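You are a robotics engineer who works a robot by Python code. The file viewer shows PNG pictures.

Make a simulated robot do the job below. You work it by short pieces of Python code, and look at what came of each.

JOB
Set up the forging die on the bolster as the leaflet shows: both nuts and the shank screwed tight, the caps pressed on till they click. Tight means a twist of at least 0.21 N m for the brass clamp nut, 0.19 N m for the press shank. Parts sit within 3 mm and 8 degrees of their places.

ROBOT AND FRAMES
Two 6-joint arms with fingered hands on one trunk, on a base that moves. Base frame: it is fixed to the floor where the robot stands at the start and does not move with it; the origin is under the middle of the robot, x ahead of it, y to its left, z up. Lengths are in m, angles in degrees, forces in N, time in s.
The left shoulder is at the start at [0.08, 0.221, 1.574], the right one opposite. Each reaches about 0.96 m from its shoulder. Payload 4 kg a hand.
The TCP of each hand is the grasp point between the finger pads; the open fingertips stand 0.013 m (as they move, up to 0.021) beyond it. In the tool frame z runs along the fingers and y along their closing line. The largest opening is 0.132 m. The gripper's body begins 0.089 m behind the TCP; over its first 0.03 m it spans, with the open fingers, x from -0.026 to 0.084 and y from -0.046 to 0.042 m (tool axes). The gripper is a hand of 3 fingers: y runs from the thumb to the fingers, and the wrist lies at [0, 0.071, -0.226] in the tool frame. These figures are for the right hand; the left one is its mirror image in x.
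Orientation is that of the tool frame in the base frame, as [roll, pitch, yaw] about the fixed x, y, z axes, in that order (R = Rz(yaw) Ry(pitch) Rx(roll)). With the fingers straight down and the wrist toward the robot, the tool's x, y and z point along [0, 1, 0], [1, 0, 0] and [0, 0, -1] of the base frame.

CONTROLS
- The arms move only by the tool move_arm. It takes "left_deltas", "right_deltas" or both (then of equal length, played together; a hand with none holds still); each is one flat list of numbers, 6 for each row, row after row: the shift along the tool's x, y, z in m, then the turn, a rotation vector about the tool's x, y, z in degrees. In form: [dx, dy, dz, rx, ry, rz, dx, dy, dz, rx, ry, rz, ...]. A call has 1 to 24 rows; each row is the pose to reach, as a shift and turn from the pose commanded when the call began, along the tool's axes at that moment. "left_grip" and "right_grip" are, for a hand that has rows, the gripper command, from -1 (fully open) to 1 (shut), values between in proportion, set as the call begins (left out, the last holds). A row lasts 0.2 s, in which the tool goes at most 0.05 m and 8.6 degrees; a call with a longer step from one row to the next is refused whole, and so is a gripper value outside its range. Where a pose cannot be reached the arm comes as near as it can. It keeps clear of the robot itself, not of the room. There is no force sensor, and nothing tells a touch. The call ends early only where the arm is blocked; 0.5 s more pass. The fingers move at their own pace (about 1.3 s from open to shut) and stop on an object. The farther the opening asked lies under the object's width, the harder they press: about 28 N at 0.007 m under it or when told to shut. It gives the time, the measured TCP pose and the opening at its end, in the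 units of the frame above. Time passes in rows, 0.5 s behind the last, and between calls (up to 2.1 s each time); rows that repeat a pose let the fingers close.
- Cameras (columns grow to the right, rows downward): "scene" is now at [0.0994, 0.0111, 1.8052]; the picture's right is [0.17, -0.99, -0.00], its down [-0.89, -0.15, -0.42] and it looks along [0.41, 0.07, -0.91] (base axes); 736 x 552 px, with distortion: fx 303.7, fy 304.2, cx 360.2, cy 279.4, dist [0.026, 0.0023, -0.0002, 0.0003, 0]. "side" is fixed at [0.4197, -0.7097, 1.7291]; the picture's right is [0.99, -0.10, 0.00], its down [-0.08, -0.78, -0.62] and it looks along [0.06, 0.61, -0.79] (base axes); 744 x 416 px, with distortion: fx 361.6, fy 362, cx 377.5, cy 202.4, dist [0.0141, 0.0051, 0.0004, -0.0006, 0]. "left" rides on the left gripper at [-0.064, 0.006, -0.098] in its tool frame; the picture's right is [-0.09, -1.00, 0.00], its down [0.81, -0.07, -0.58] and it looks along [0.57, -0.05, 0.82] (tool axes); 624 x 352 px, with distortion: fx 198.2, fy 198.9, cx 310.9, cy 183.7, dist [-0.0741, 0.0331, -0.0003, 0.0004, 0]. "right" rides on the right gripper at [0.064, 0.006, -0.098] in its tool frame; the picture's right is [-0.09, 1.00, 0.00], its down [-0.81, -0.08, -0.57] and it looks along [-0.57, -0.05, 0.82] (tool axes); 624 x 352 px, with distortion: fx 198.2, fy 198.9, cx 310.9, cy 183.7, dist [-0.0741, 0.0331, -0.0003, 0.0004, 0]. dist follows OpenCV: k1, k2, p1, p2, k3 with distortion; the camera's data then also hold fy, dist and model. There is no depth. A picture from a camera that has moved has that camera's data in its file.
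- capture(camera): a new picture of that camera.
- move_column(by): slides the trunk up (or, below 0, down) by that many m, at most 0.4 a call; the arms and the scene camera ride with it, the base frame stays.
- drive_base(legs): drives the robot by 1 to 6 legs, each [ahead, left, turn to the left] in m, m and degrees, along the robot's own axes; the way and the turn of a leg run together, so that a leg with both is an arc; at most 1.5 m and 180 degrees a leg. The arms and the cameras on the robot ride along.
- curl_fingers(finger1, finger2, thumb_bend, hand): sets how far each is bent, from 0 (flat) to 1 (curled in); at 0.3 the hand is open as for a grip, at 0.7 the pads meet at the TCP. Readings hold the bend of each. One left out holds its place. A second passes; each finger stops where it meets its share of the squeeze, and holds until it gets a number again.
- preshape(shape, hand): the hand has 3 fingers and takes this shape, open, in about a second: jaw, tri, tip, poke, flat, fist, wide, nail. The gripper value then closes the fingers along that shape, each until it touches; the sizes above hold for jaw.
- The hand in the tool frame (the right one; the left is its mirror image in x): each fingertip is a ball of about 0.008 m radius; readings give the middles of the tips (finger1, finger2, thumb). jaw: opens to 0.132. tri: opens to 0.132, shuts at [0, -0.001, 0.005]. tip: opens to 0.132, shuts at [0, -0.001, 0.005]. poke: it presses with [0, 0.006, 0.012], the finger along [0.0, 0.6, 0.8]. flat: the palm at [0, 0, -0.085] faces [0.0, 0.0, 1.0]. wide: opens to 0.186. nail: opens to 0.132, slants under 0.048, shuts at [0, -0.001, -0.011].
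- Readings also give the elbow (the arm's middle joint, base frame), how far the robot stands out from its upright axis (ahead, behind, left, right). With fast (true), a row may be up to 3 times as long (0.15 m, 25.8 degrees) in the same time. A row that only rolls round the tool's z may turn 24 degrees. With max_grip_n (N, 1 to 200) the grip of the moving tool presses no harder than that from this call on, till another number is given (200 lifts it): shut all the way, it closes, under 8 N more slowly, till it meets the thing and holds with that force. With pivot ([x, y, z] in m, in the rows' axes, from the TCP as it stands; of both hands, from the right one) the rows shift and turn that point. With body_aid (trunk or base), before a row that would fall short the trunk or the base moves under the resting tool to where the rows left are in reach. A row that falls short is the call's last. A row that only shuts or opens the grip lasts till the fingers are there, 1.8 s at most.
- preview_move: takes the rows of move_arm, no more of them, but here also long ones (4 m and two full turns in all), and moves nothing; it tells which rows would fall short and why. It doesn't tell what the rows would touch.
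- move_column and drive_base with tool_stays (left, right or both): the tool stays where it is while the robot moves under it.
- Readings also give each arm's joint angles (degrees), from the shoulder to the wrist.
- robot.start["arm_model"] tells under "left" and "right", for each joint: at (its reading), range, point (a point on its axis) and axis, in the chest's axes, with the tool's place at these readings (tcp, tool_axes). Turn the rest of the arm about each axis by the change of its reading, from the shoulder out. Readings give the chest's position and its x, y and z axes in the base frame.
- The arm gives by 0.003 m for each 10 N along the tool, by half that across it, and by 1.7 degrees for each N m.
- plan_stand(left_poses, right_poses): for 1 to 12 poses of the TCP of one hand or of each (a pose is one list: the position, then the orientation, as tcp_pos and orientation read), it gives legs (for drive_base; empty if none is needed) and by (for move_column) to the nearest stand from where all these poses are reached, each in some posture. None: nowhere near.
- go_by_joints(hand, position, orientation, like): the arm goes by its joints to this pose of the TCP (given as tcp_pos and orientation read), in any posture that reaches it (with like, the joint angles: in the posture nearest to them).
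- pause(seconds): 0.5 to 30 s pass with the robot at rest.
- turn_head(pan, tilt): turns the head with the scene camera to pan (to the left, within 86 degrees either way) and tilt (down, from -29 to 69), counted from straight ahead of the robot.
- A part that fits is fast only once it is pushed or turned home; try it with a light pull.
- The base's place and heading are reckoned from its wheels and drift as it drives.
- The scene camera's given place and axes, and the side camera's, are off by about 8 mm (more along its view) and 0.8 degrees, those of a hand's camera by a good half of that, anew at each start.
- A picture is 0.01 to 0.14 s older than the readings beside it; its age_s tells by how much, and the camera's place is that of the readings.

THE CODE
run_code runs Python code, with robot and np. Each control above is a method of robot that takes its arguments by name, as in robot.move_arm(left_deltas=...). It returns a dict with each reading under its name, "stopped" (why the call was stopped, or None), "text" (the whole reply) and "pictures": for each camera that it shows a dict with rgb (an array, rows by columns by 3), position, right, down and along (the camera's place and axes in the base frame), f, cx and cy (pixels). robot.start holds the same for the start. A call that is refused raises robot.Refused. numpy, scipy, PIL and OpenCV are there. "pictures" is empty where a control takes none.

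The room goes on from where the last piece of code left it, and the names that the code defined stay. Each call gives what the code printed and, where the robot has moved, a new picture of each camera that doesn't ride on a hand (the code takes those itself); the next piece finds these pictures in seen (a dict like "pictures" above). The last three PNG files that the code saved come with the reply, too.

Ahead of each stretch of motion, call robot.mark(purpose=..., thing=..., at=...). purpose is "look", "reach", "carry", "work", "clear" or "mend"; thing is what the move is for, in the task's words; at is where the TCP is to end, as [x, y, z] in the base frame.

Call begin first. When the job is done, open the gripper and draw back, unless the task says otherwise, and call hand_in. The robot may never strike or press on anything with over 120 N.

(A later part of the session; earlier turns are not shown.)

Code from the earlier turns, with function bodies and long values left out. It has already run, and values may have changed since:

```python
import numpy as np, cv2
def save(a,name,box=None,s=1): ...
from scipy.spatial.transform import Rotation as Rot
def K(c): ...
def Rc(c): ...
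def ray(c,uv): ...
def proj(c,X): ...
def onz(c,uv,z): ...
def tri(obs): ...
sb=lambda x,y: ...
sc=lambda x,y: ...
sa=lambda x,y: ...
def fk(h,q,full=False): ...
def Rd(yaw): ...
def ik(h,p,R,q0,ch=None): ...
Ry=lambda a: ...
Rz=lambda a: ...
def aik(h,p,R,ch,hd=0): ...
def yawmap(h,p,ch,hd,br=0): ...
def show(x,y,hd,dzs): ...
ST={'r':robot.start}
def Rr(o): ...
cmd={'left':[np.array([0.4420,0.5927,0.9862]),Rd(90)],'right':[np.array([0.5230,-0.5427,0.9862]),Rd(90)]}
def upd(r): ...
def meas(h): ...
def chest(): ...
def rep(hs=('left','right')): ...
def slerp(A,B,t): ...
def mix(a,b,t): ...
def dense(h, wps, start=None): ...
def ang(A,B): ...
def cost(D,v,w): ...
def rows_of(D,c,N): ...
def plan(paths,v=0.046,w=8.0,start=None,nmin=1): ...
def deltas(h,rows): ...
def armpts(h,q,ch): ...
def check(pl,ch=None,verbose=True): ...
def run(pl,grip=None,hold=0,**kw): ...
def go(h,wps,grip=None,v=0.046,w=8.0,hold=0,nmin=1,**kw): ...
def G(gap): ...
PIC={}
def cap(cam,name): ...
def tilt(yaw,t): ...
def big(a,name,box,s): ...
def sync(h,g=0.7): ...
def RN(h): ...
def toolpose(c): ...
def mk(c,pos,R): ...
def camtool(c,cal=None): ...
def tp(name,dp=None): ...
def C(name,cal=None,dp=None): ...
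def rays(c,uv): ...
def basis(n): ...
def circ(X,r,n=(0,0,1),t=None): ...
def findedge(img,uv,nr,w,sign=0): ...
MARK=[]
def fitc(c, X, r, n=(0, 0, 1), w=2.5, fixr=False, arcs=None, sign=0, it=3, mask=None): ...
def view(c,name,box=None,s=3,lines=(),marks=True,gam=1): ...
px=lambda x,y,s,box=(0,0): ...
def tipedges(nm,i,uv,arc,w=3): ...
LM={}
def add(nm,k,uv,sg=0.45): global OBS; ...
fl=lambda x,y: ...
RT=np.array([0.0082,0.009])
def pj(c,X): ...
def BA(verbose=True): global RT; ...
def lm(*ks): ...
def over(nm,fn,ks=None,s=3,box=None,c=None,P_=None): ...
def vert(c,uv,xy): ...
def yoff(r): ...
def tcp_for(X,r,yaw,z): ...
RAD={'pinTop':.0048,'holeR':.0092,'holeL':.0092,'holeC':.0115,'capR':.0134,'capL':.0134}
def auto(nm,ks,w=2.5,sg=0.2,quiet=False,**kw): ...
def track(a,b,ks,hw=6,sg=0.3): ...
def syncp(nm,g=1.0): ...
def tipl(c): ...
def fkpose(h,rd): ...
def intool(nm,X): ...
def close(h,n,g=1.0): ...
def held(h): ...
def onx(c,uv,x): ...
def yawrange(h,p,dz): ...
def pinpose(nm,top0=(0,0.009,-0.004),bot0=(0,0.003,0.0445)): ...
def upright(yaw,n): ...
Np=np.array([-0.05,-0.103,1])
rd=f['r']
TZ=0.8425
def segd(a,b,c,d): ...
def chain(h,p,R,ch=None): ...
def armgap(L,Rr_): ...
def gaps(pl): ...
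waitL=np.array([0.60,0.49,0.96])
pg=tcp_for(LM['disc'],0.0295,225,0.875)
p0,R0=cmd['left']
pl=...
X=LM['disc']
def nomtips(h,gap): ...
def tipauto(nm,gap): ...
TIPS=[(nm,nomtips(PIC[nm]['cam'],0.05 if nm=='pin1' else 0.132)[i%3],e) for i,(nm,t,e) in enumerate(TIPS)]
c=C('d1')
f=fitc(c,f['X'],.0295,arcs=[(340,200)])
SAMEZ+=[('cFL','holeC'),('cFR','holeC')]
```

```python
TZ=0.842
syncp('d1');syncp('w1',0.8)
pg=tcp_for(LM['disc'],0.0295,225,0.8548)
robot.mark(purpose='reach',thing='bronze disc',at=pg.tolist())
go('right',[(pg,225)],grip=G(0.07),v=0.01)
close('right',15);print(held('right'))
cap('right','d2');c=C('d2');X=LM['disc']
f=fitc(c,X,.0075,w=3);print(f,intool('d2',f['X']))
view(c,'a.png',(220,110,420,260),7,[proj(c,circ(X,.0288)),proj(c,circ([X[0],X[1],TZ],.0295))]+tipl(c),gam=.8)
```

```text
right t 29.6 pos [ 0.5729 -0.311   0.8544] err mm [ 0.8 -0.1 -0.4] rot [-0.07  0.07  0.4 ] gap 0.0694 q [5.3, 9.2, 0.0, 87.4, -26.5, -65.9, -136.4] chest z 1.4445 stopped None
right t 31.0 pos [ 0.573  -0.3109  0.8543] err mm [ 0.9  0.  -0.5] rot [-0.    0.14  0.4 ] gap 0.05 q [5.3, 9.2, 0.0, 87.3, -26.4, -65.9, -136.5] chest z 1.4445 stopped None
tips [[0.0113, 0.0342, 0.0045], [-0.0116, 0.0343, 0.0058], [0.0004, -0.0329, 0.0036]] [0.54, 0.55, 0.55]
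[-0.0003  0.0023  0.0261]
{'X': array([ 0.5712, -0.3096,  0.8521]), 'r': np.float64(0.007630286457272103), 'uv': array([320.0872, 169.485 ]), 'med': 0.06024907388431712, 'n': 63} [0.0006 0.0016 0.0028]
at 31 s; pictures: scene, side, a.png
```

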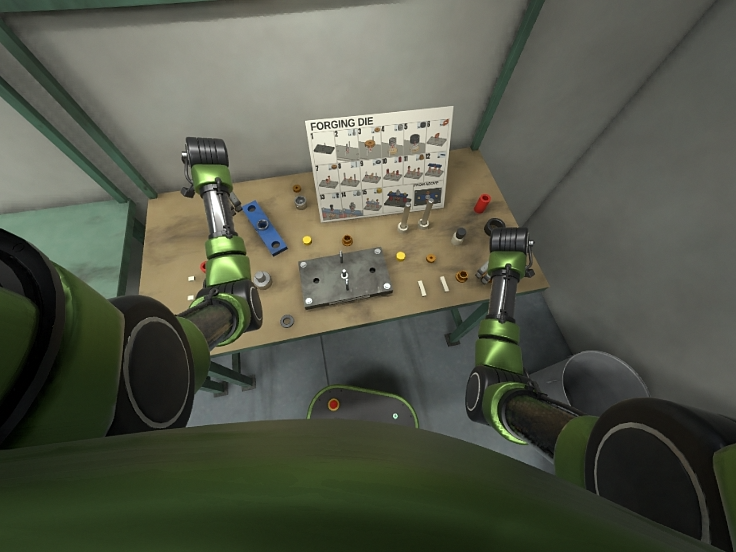

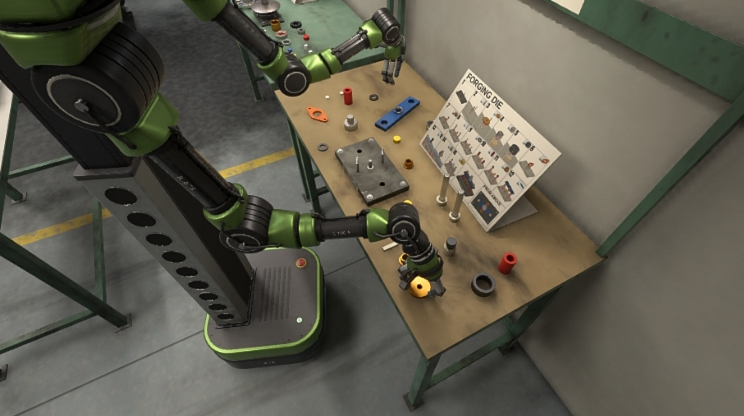

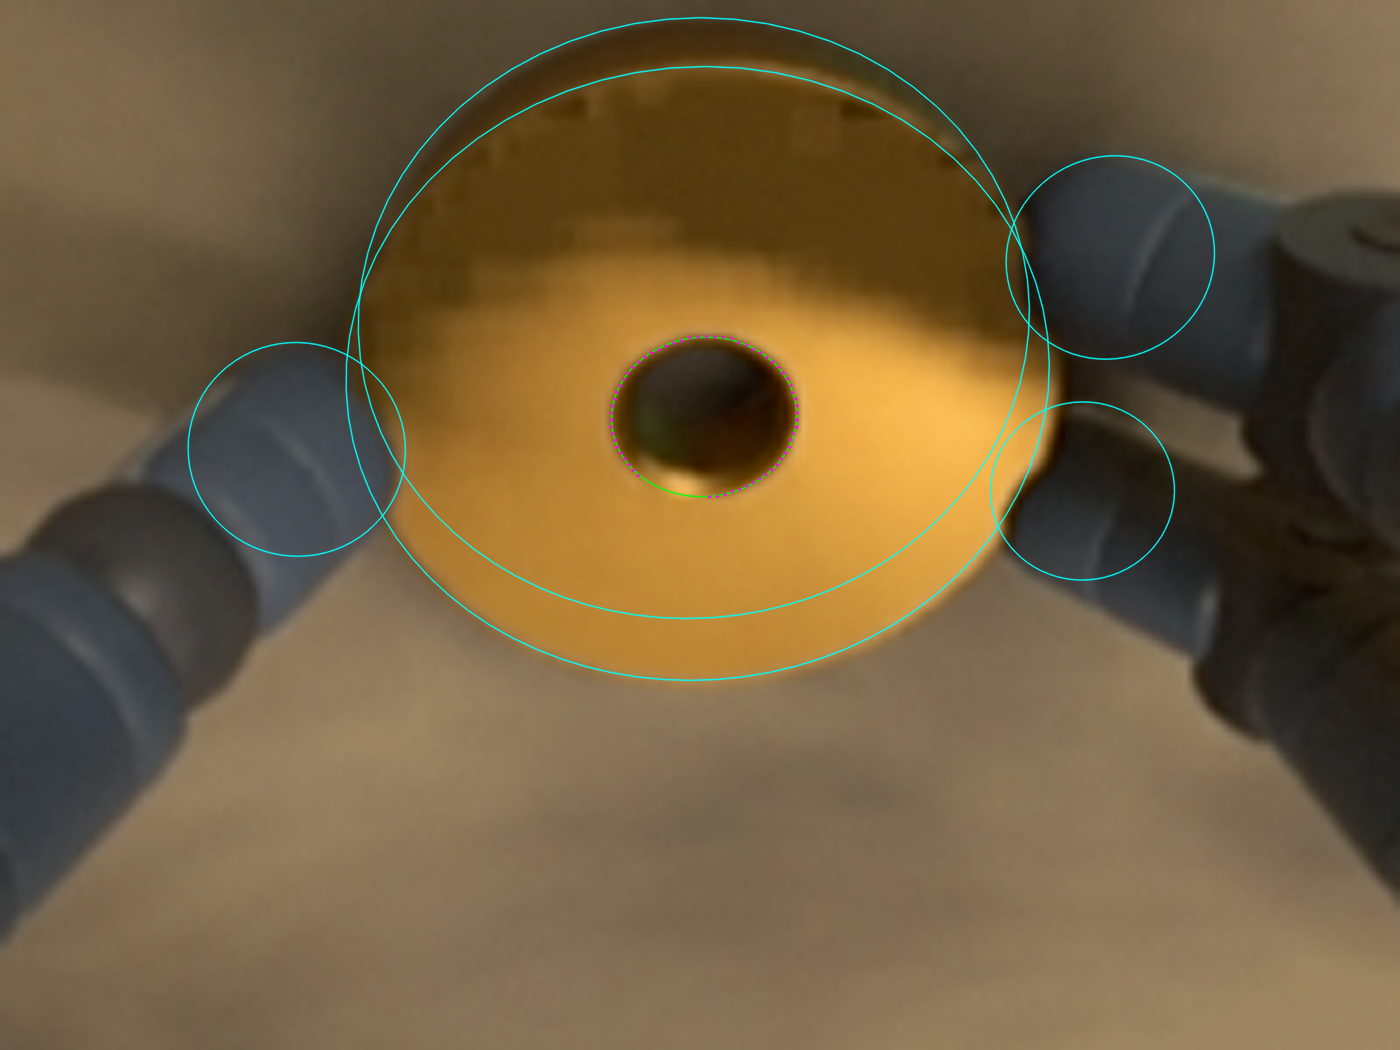

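```python
robot.mark(purpose='carry',thing='bronze disc',at=[0.481,0.123,0.915])
go('right',[(cmd['right'][0]+[0,0,0.025],None)],v=0.01);print(ST['r']['right_fingertips'])
cap('right','d3');c=camtool(PIC['d3'])
f=fitc(c,[0.0006,0.0016,0.0028],.0076,w=3);print(f)
g=fitc(c,[0.0006,0.0016,0.0028],.0288,arcs=[(40,140),(200,320)]);print(g)
view(c,'a.png',(220,110,420,260),7,tipl(c),gam=.8)
```

```text
right t 32.4 pos [ 0.5722 -0.3105  0.8803] err mm [0.1 0.4 0.5] rot [-0.07  0.07  0.4 ] gap 0.0231 q [5.3, 9.3, 0.0, 91.5, -25.7, -69.6, -138.4] chest z 1.4445 stopped None
[[0.012, 0.0205, 0.0055], [-0.0122, 0.0194, 0.0047], [-0.001, -0.0177, 0.0037]]
{'X': array([-0.0008,  0.0017,  0.0028]), 'r': np.float64(0.007434712854958468), 'uv': array([320.576 , 171.4738]), 'med': 0.654187719912173, 'n': 45}
{'X': array([0.0003, 0.0014, 0.0028]), 'r': np.float64(0.0297268948230187), 'uv': array([319.9059, 169.8666]), 'med': 0.5168838949915315, 'n': 24}
at 33 s; pictures: scene, side, a.png
```

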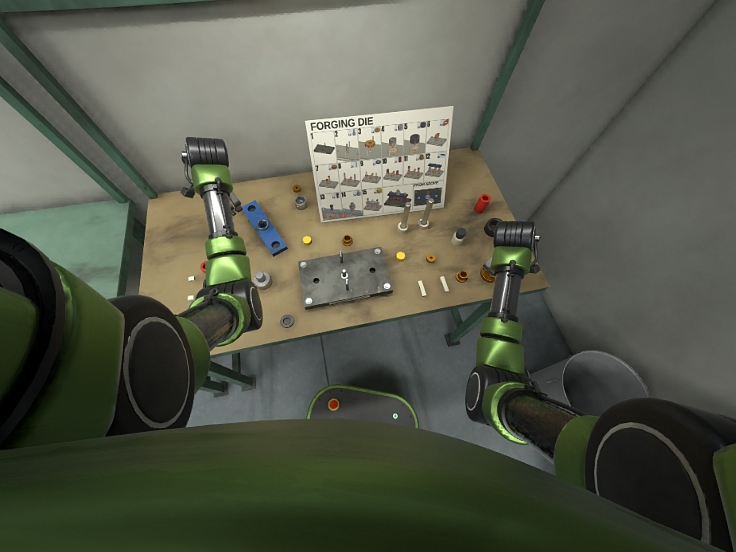

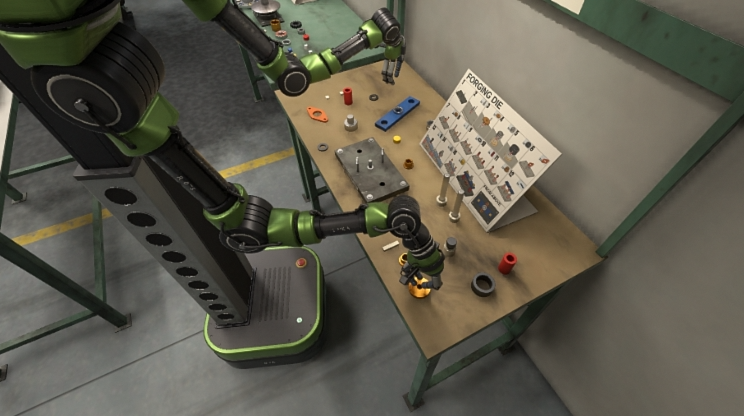

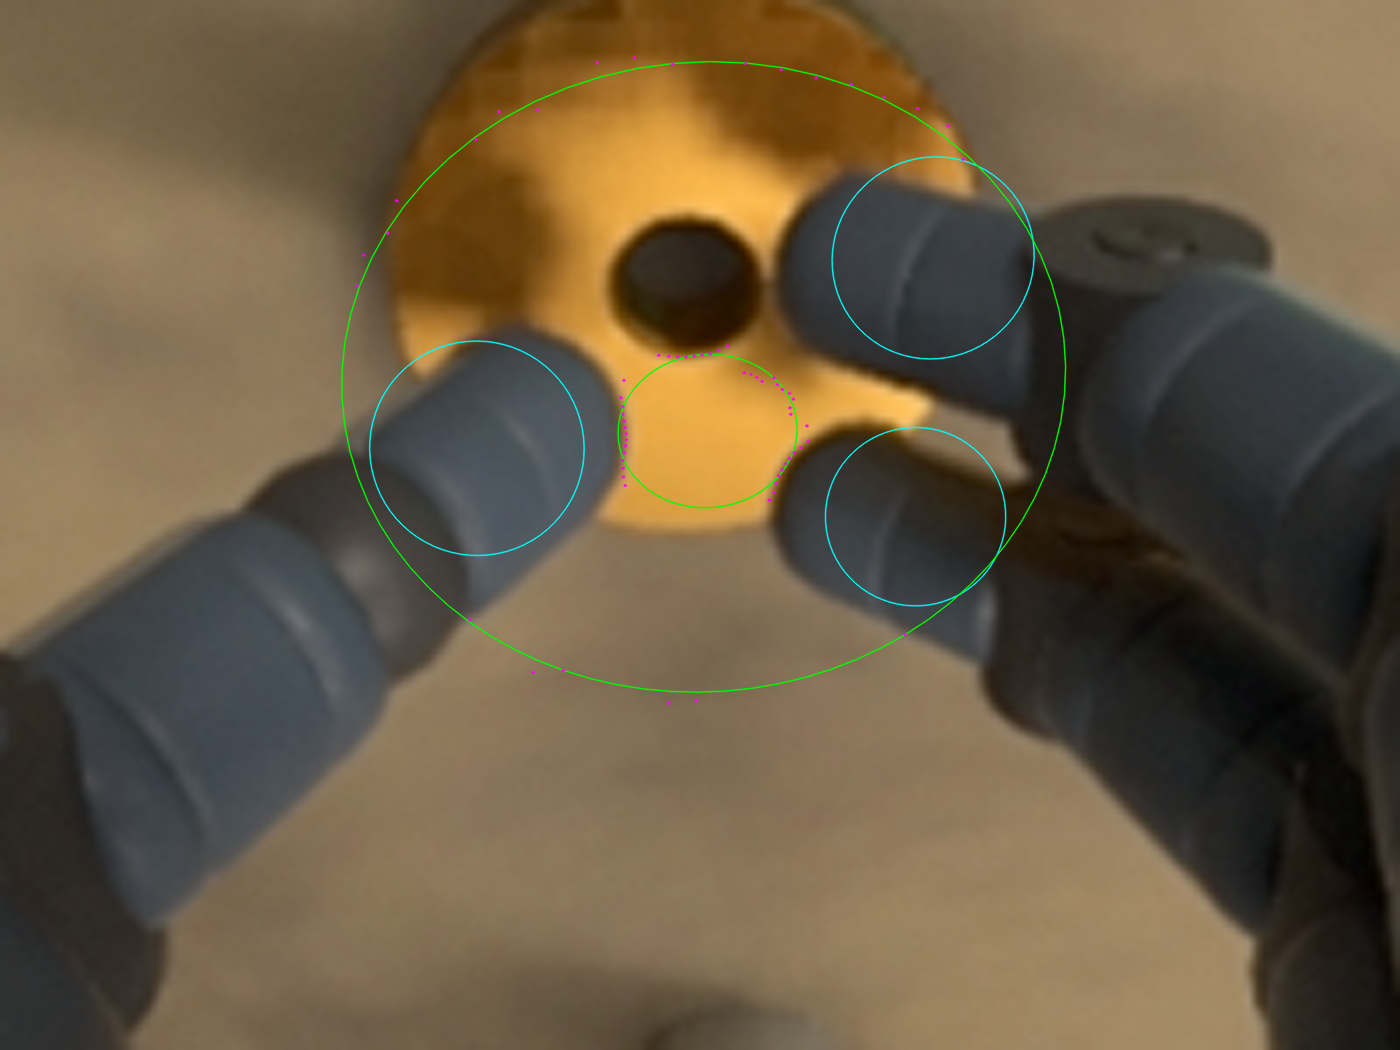

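```python
c=C('d3');f=fitc(c,LM['disc'],.0076,w=3);print(f,intool('d3',f['X']));MARK.clear()
g=fitc(c,LM['disc'],.0288,arcs=[(75,105),(170,335)]);print(g);view(c,'b.png',(250,90,390,210),8)
pg=tcp_for(f['X'],0.0295,225,0.8515)
robot.mark(purpose='mend',thing='bronze disc',at=pg.tolist())
go('right',[(pg+[0,0,0.02],225),(pg,225)],grip=G(0.07),v=0.005,max_grip_n=10);print(ST['r']['right_fingertips'])
cap('right','d4');c=C('d4');X=f['X']
f=fitc(c,X,.0076,w=3);print(f,intool('d4',f['X']),tp('d4')[0])
view(c,'a.png',(220,110,420,260),7,[proj(c,circ(X,.0288)),proj(c,circ([X[0],X[1],TZ],.0295))]+[proj(camtool(c),circ(t,RT[i//2],t-camtool(c)['position'])) for i,t in enumerate(nomtips('right',.07))],gam=.8)
```

```text
{'X': array([ 0.5714, -0.3102,  0.8521]), 'r': np.float64(0.007601701903640998), 'uv': array([317.4171, 150.7571]), 'med': 0.06377091746792973, 'n': 72} [0.0001 0.0006 0.0286]
{'X': array([ 0.571 , -0.3104,  0.8521]), 'r': np.float64(0.029138899560167887), 'uv': array([317.5989, 150.2559]), 'med': 0.2889102232641596, 'n': 38}
right t 34.8 pos [ 0.5724 -0.3102  0.8546] err mm [0.3 0.7 3.1] rot [0.28 0.   0.4 ] gap 0.0701 q [5.5, 9.4, 0.0, 87.0, -26.2, -65.8, -136.6] chest z 1.445 stopped None
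[[0.0117, 0.0428, 0.0045], [-0.0121, 0.0436, 0.0055], [-0.0003, -0.0449, 0.0039]]
{'X': array([ 0.5712, -0.3098,  0.8521]), 'r': np.float64(0.007591736650402739), 'uv': array([320.2075, 170.1675]), 'med': 0.05448429152670885, 'n': 63} [0.0003 0.0016 0.0024] [ 0.5725 -0.3107  0.8545]
at 35 s; pictures: scene, side, b.png, a.png
```

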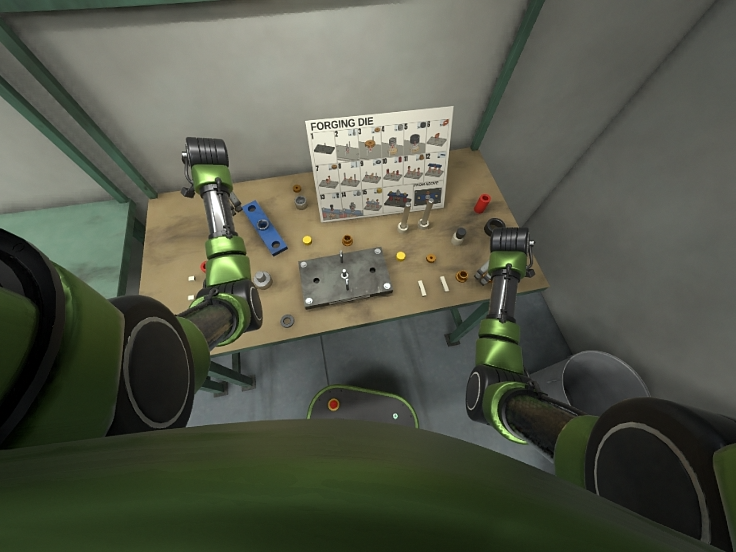

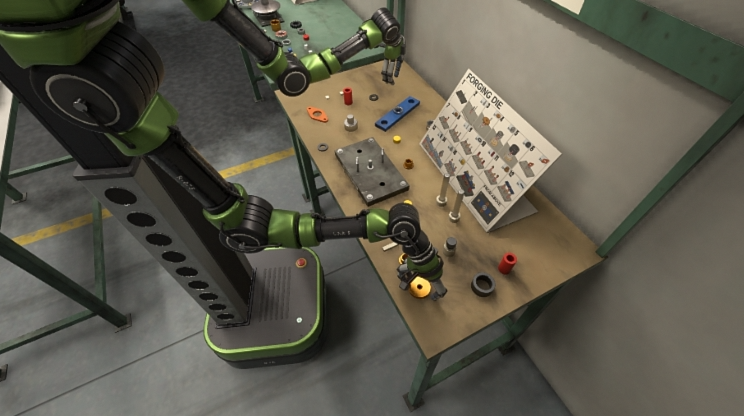

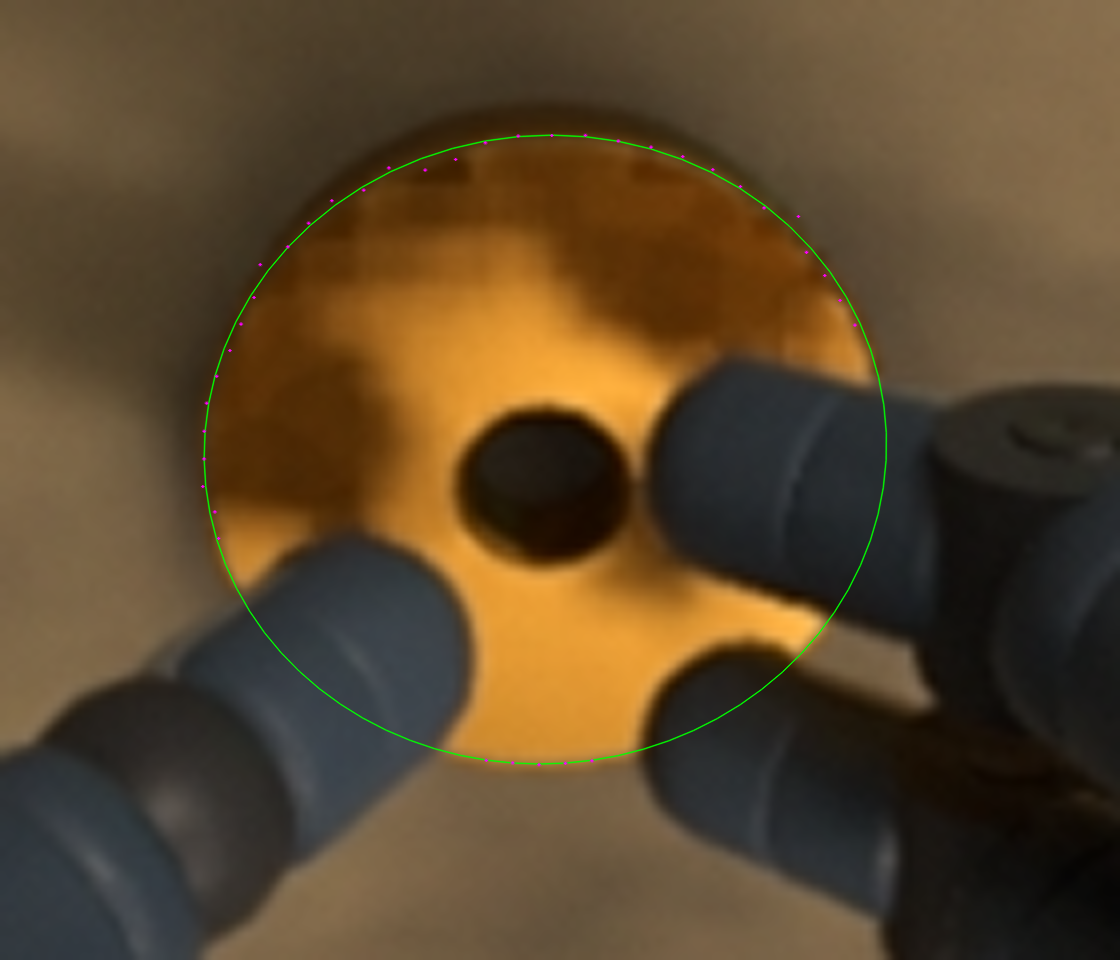

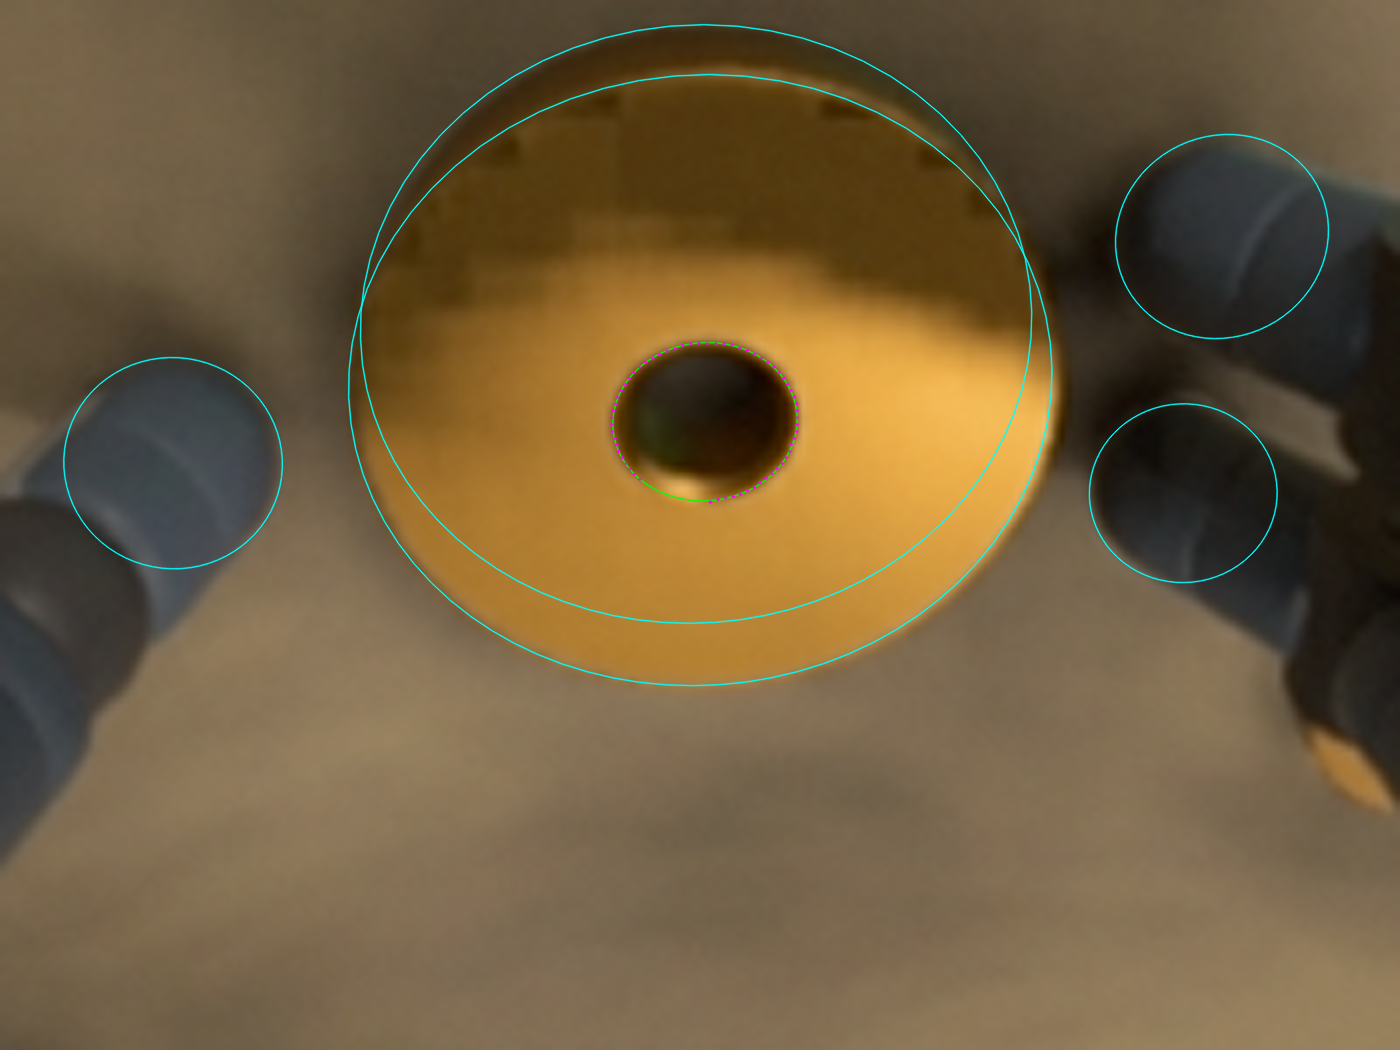

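```python
p=cmd['right'][0].copy();p[2]=0.854;p-=Rd(225)@[0,-0.0006,0]
r=run({'right':[(p,Rd(225))]*3},{'right':1.0},max_grip_n=5);rep('right');print(r['right_fingertips'],held('right'))
cap('right','d5');c=C('d5');f=fitc(c,X,.0076,w=3);print(f,intool('d5',f['X']),tp('d5')[0])
view(c,'a.png',(220,110,420,260),7,tipl(c),gam=.7)
```

```text
right t 35.9 pos [ 0.5716 -0.3103  0.8557] err mm [-0.1  0.2  1.7] rot [0.14 0.   0.3 ] gap 0.052 q [5.3, 9.2, 0.0, 87.5, -26.3, -66.0, -136.5] chest z 1.4439 stopped None
[[0.0122, 0.0353, 0.0064], [-0.012, 0.0346, 0.006], [0.0001, -0.0349, 0.0033]] [0.0011 0.0017 0.0276]
{'X': array([ 0.572 , -0.3098,  0.8521]), 'r': np.float64(0.007611442615992125), 'uv': array([318.6094, 169.8167]), 'med': 0.07007244470893662, 'n': 64} [0.0001 0.0007 0.0034] [ 0.5725 -0.3103  0.8554]
at 36 s; pictures: scene, side, a.png
```

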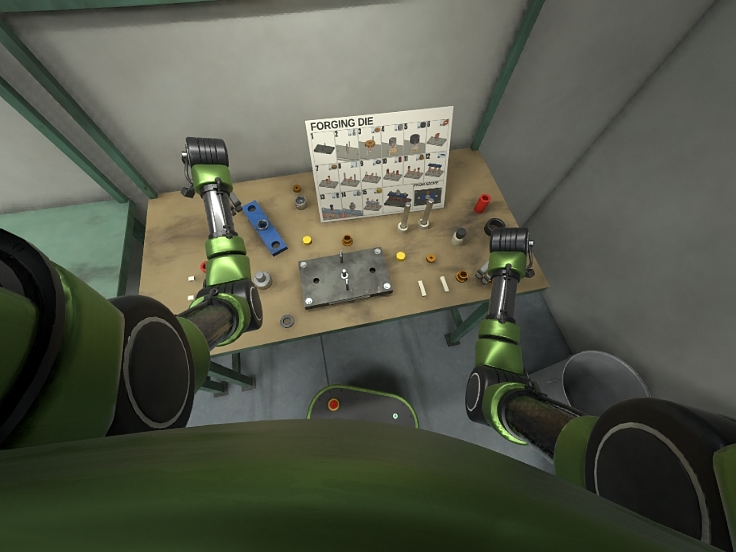

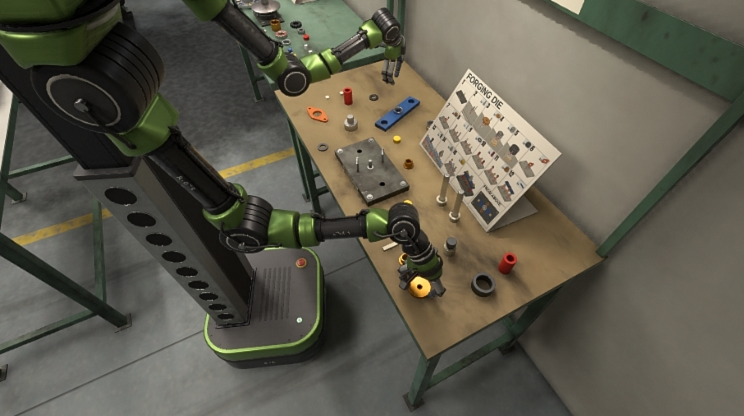

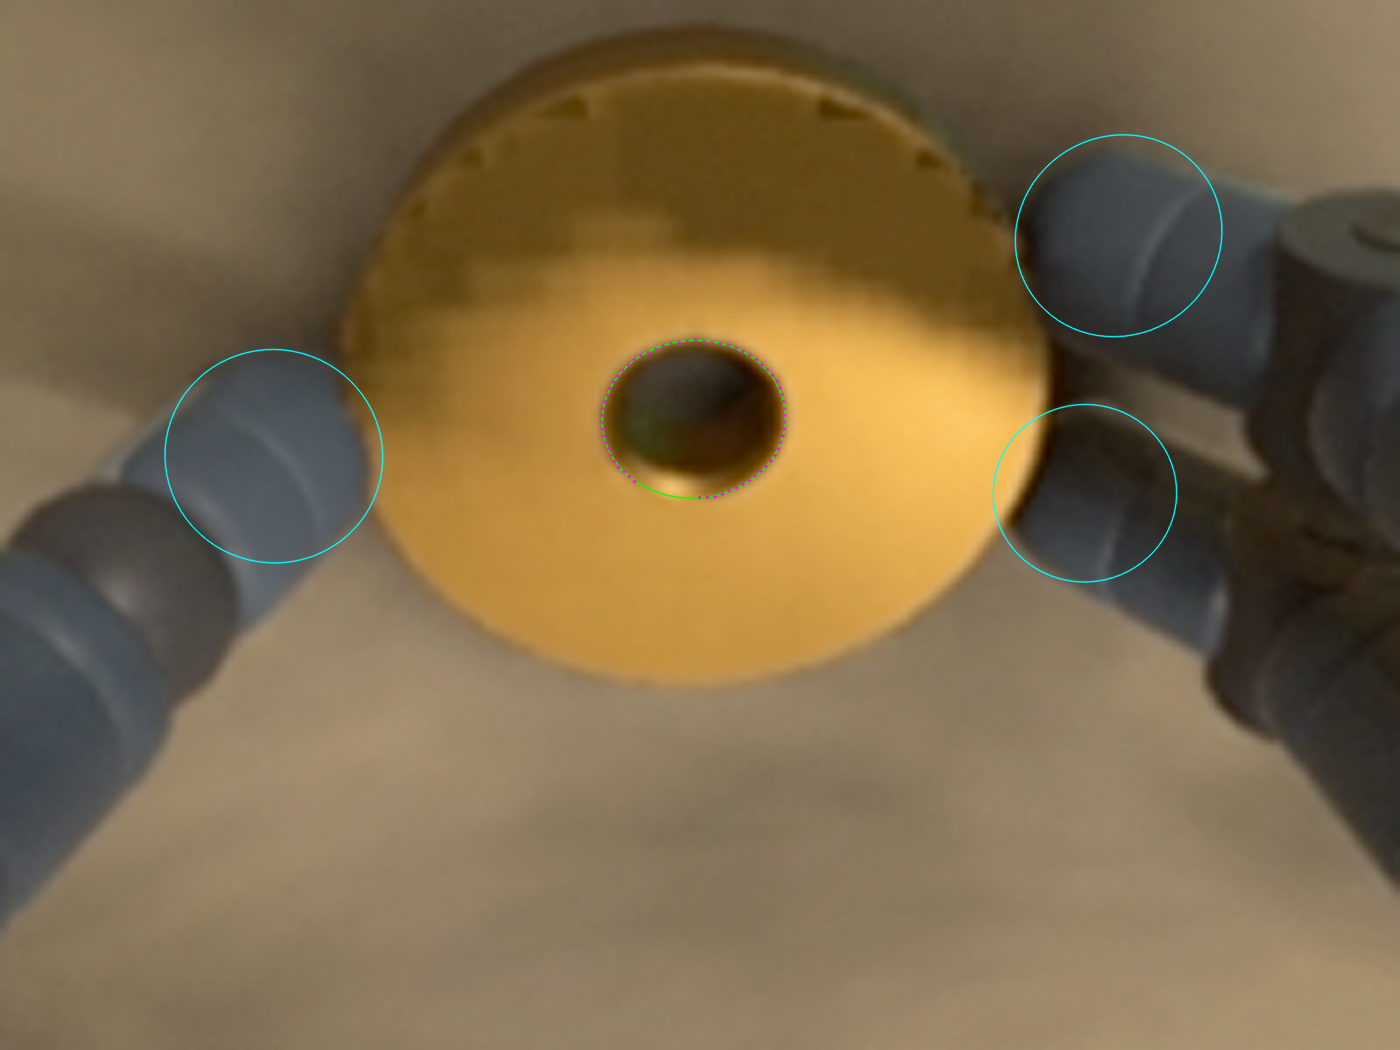

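```python
go('right',[(cmd['right'][0]+[0,0,0.013],None)],v=0.005);print(ST['r']['right_fingertips'])
cap('right','d6');c=camtool(PIC['d6'])
view(c,'a.png',(220,100,420,260),7,tipl(c),gam=.7)
```

```text
right t 37.1 pos [ 0.5718 -0.3118  0.866 ] err mm [ 0.1 -1.3 -1. ] rot [0.  0.  0.5] gap 0.0508 q [5.3, 9.0, 0.0, 89.6, -26.0, -67.7, -137.5] chest z 1.4448 stopped None
[[0.0114, 0.034, 0.0051], [-0.0117, 0.0326, 0.0047], [-0.0002, -0.034, 0.0045]]
at 37 s; pictures: scene, side, a.png
```

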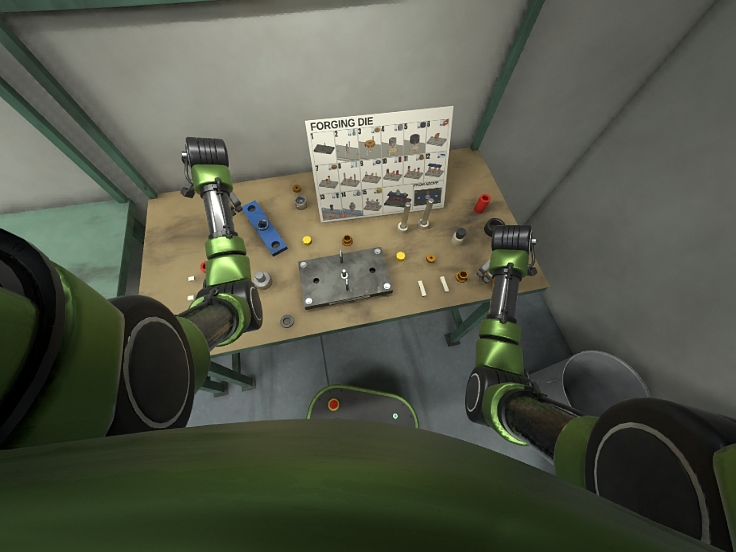

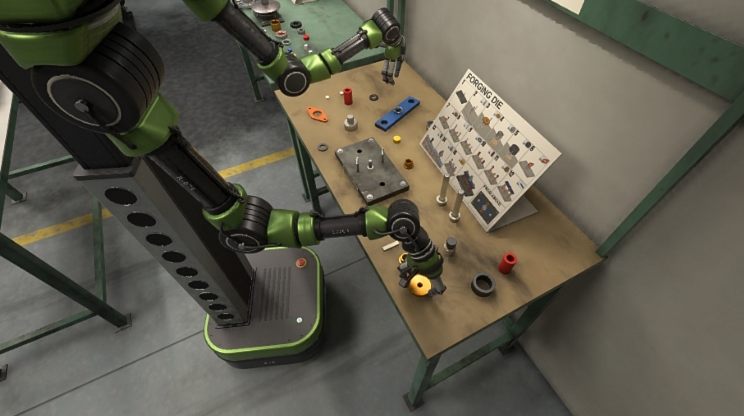

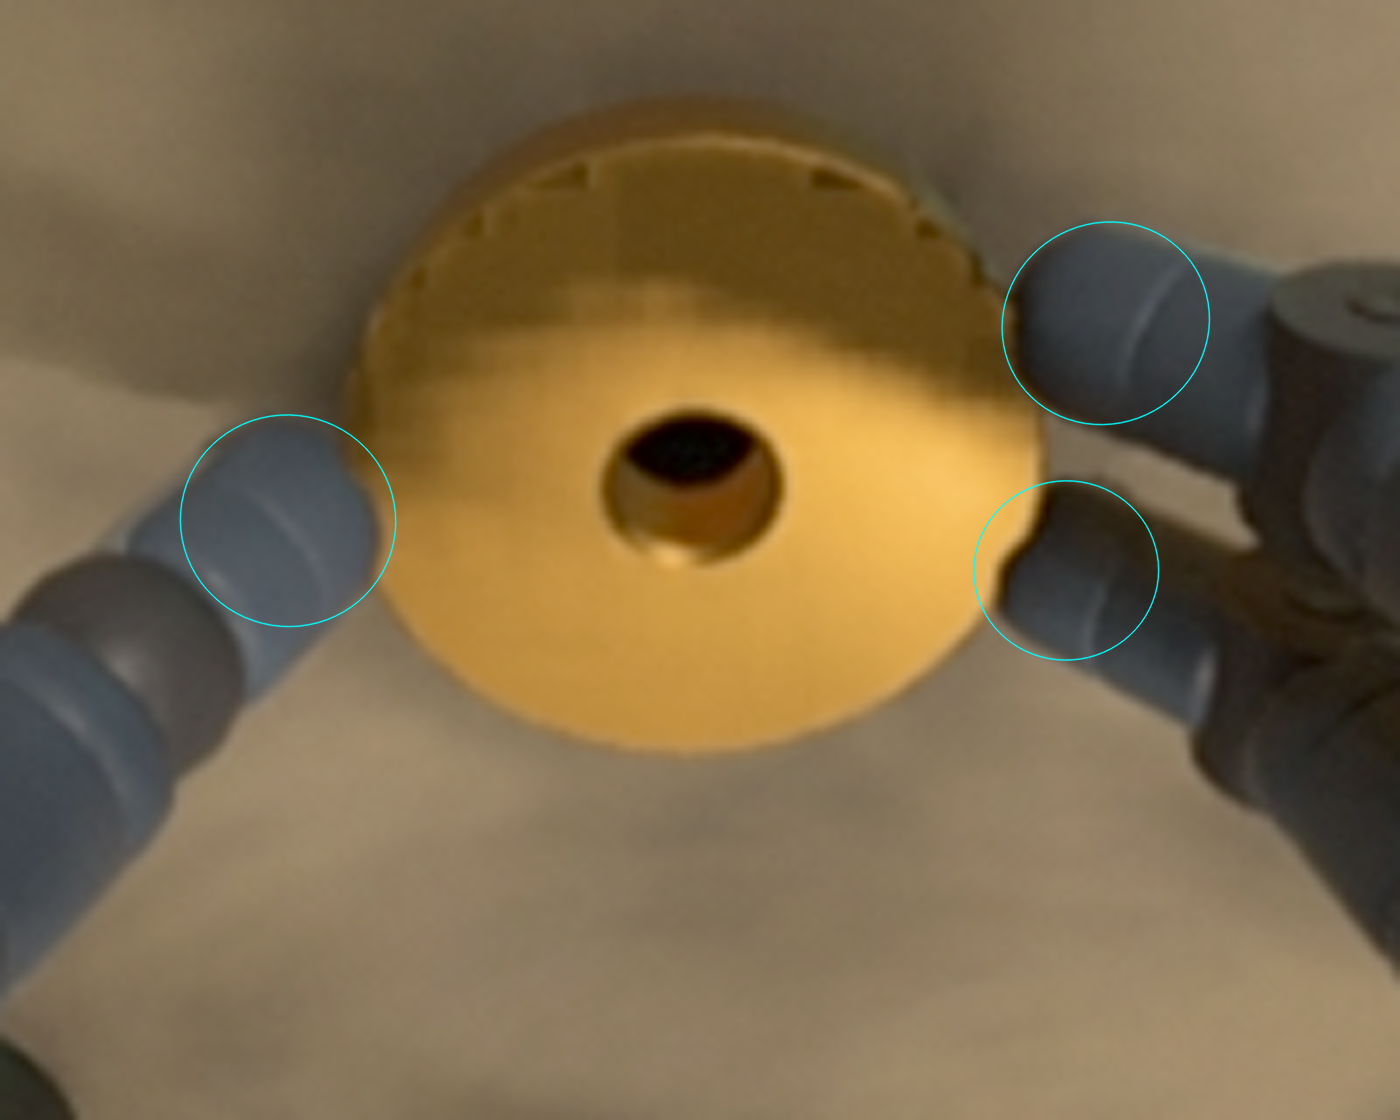

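```python
def inhand(nm,X0,r,**kw):
    f=fitc(camtool(PIC[nm]),X0,r,**kw);return f
f6=inhand('d6',[0,0.0007,0.0038],.0076,w=3);print(f6)
upd(robot.pause(seconds=1.0));rep('right')
cap('right','d7');f7=inhand('d7',[0,0.0007,0.0038],.0076,w=3);print(f7)
MARK.clear()
for n in('d5','d6','d7'): print(n,inhand(n,[0,0.0007,0.0038],.0288,arcs=[(45,135)],fixr=True)['uv'],inhand(n,[0,0.0007,0.0038],.0290,arcs=[(225,315)],fixr=True)['uv'])
MARK.clear();view(camtool(PIC['d7']),'a.png',(220,100,420,260),7,gam=.7)
```

```text
{'X': array([-0.0001,  0.0006,  0.0038]), 'r': np.float64(0.007621071922192952), 'uv': array([318.4536, 169.6652]), 'med': 0.07859740648959086, 'n': 65}
right t 38.1 pos [ 0.5718 -0.3117  0.8664] err mm [ 0.1 -1.2 -0.6] rot [0.  0.  0.5] gap 0.0508 q [5.3, 9.0, 0.0, 89.7, -26.0, -67.8, -137.5] chest z 1.4448 stopped None
{'X': array([-0.0001,  0.0006,  0.0038]), 'r': np.float64(0.007614495302051407), 'uv': array([318.4618, 169.6564]), 'med': 0.06404882429150752, 'n': 65}
d5 [318.6814 170.1524] [318.6668 168.6766]
d6 [318.4082 169.7144] [318.6137 168.7387]
d7 [318.2524 169.7425] [318.1236 168.941 ]
at 38 s; pictures: scene, side, a.png
```

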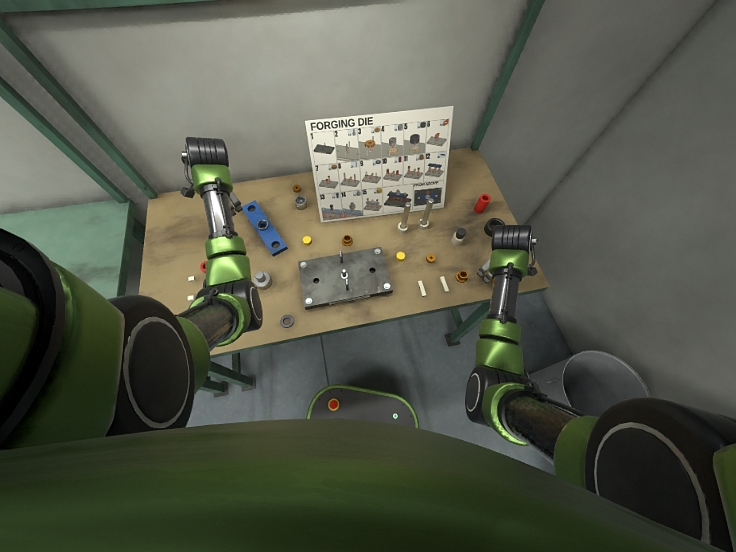

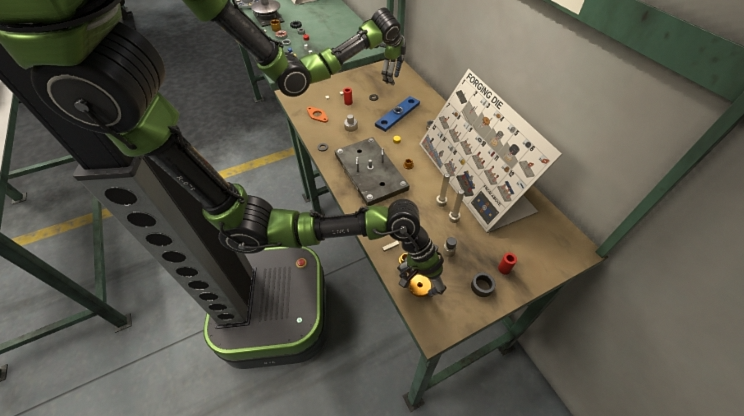

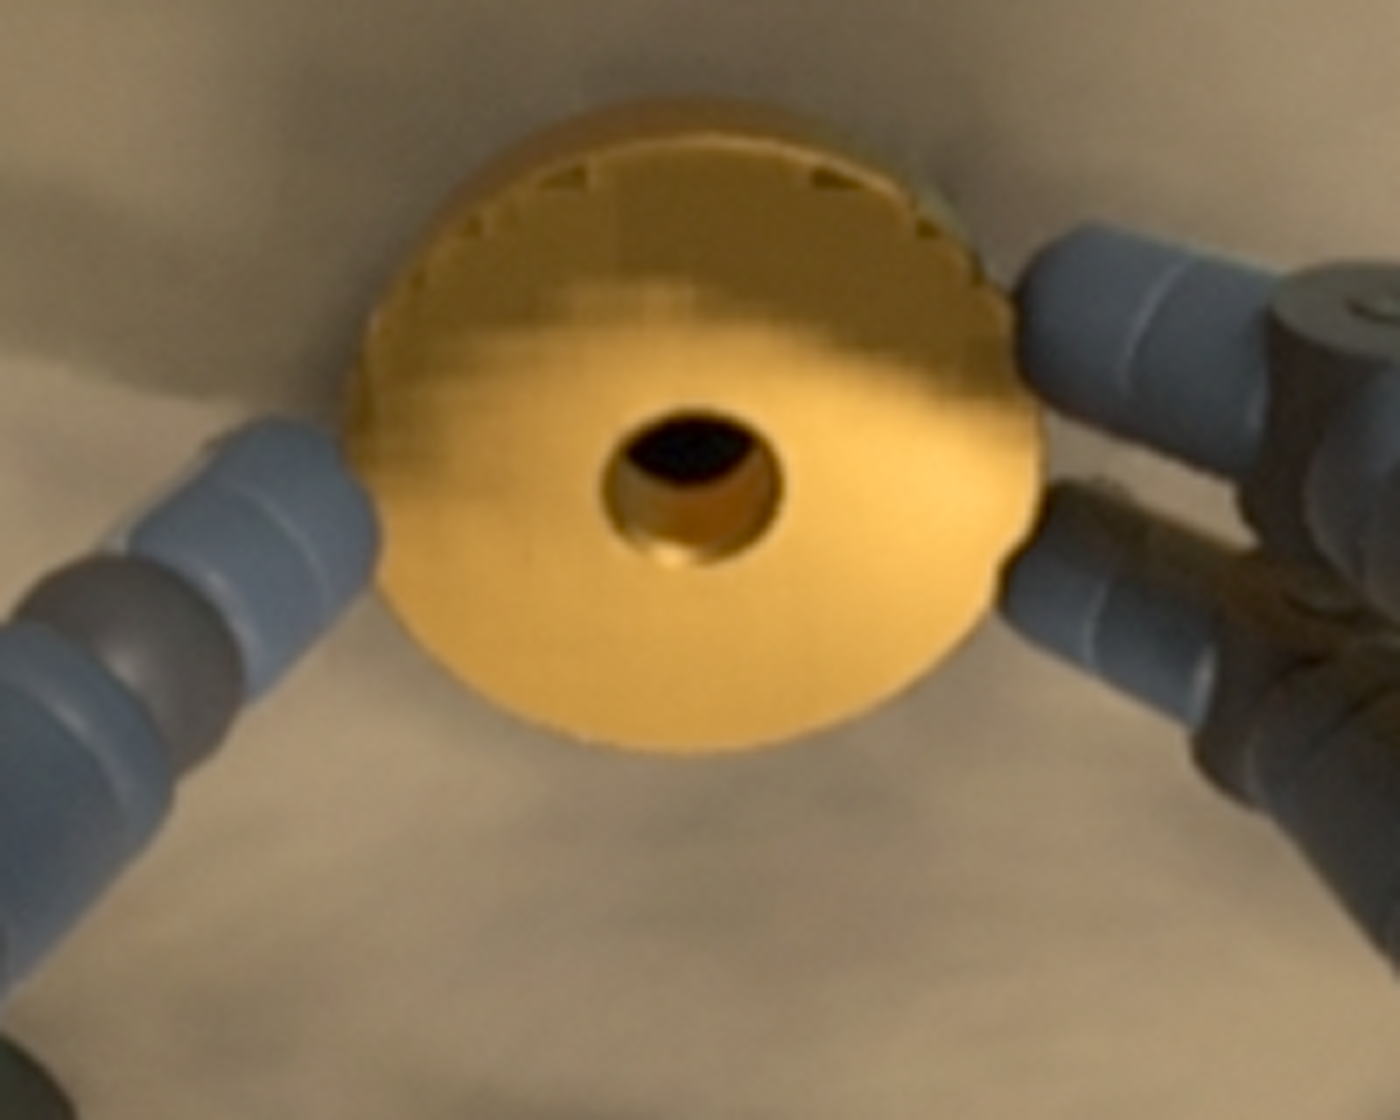

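```python
c=C('pin9');auto('pin9',['holeL']);auto('pin9',['studNtop'],w=3)
view(c,'b.png',None,3,gam=.8)
BA(False);c=C('pin9')
PZ=0.8655-0.0187+0.0491
for z in(0.8945,0.8955,0.8965):
    f=fitc(c,[.48,.1247,z],.0048,w=4);print(f['X'],f['r'],f['med'])
g=fitc(c,[.48,.1247,.8648],.0100,w=2,arcs=[(150,280),(340,60)]);print('head',g['X'],g['r'],g['med'],LM['holeC']);MARK.clear()
```

```text
pin9 holeL d mm [ 0.4 -1.6] r 9.22 med 0.05 n 72
pin9 studNtop d mm [ 0.4 -0.7] r 2.92 med 0.08 n 71
[0.4806 0.1245 0.8945] 0.004813312235202708 0.10862021771600291
[0.4799 0.1249 0.8955] 0.004755445759866956 0.10861504885770801
[0.4791 0.1252 0.8965] 0.004697579586259776 0.10860272657289391
head [0.4803 0.1246 0.8648] 0.010530940969139164 0.05254448379031611 [0.4802 0.1244 0.8653]
at 38 s; pictures: b.png
```

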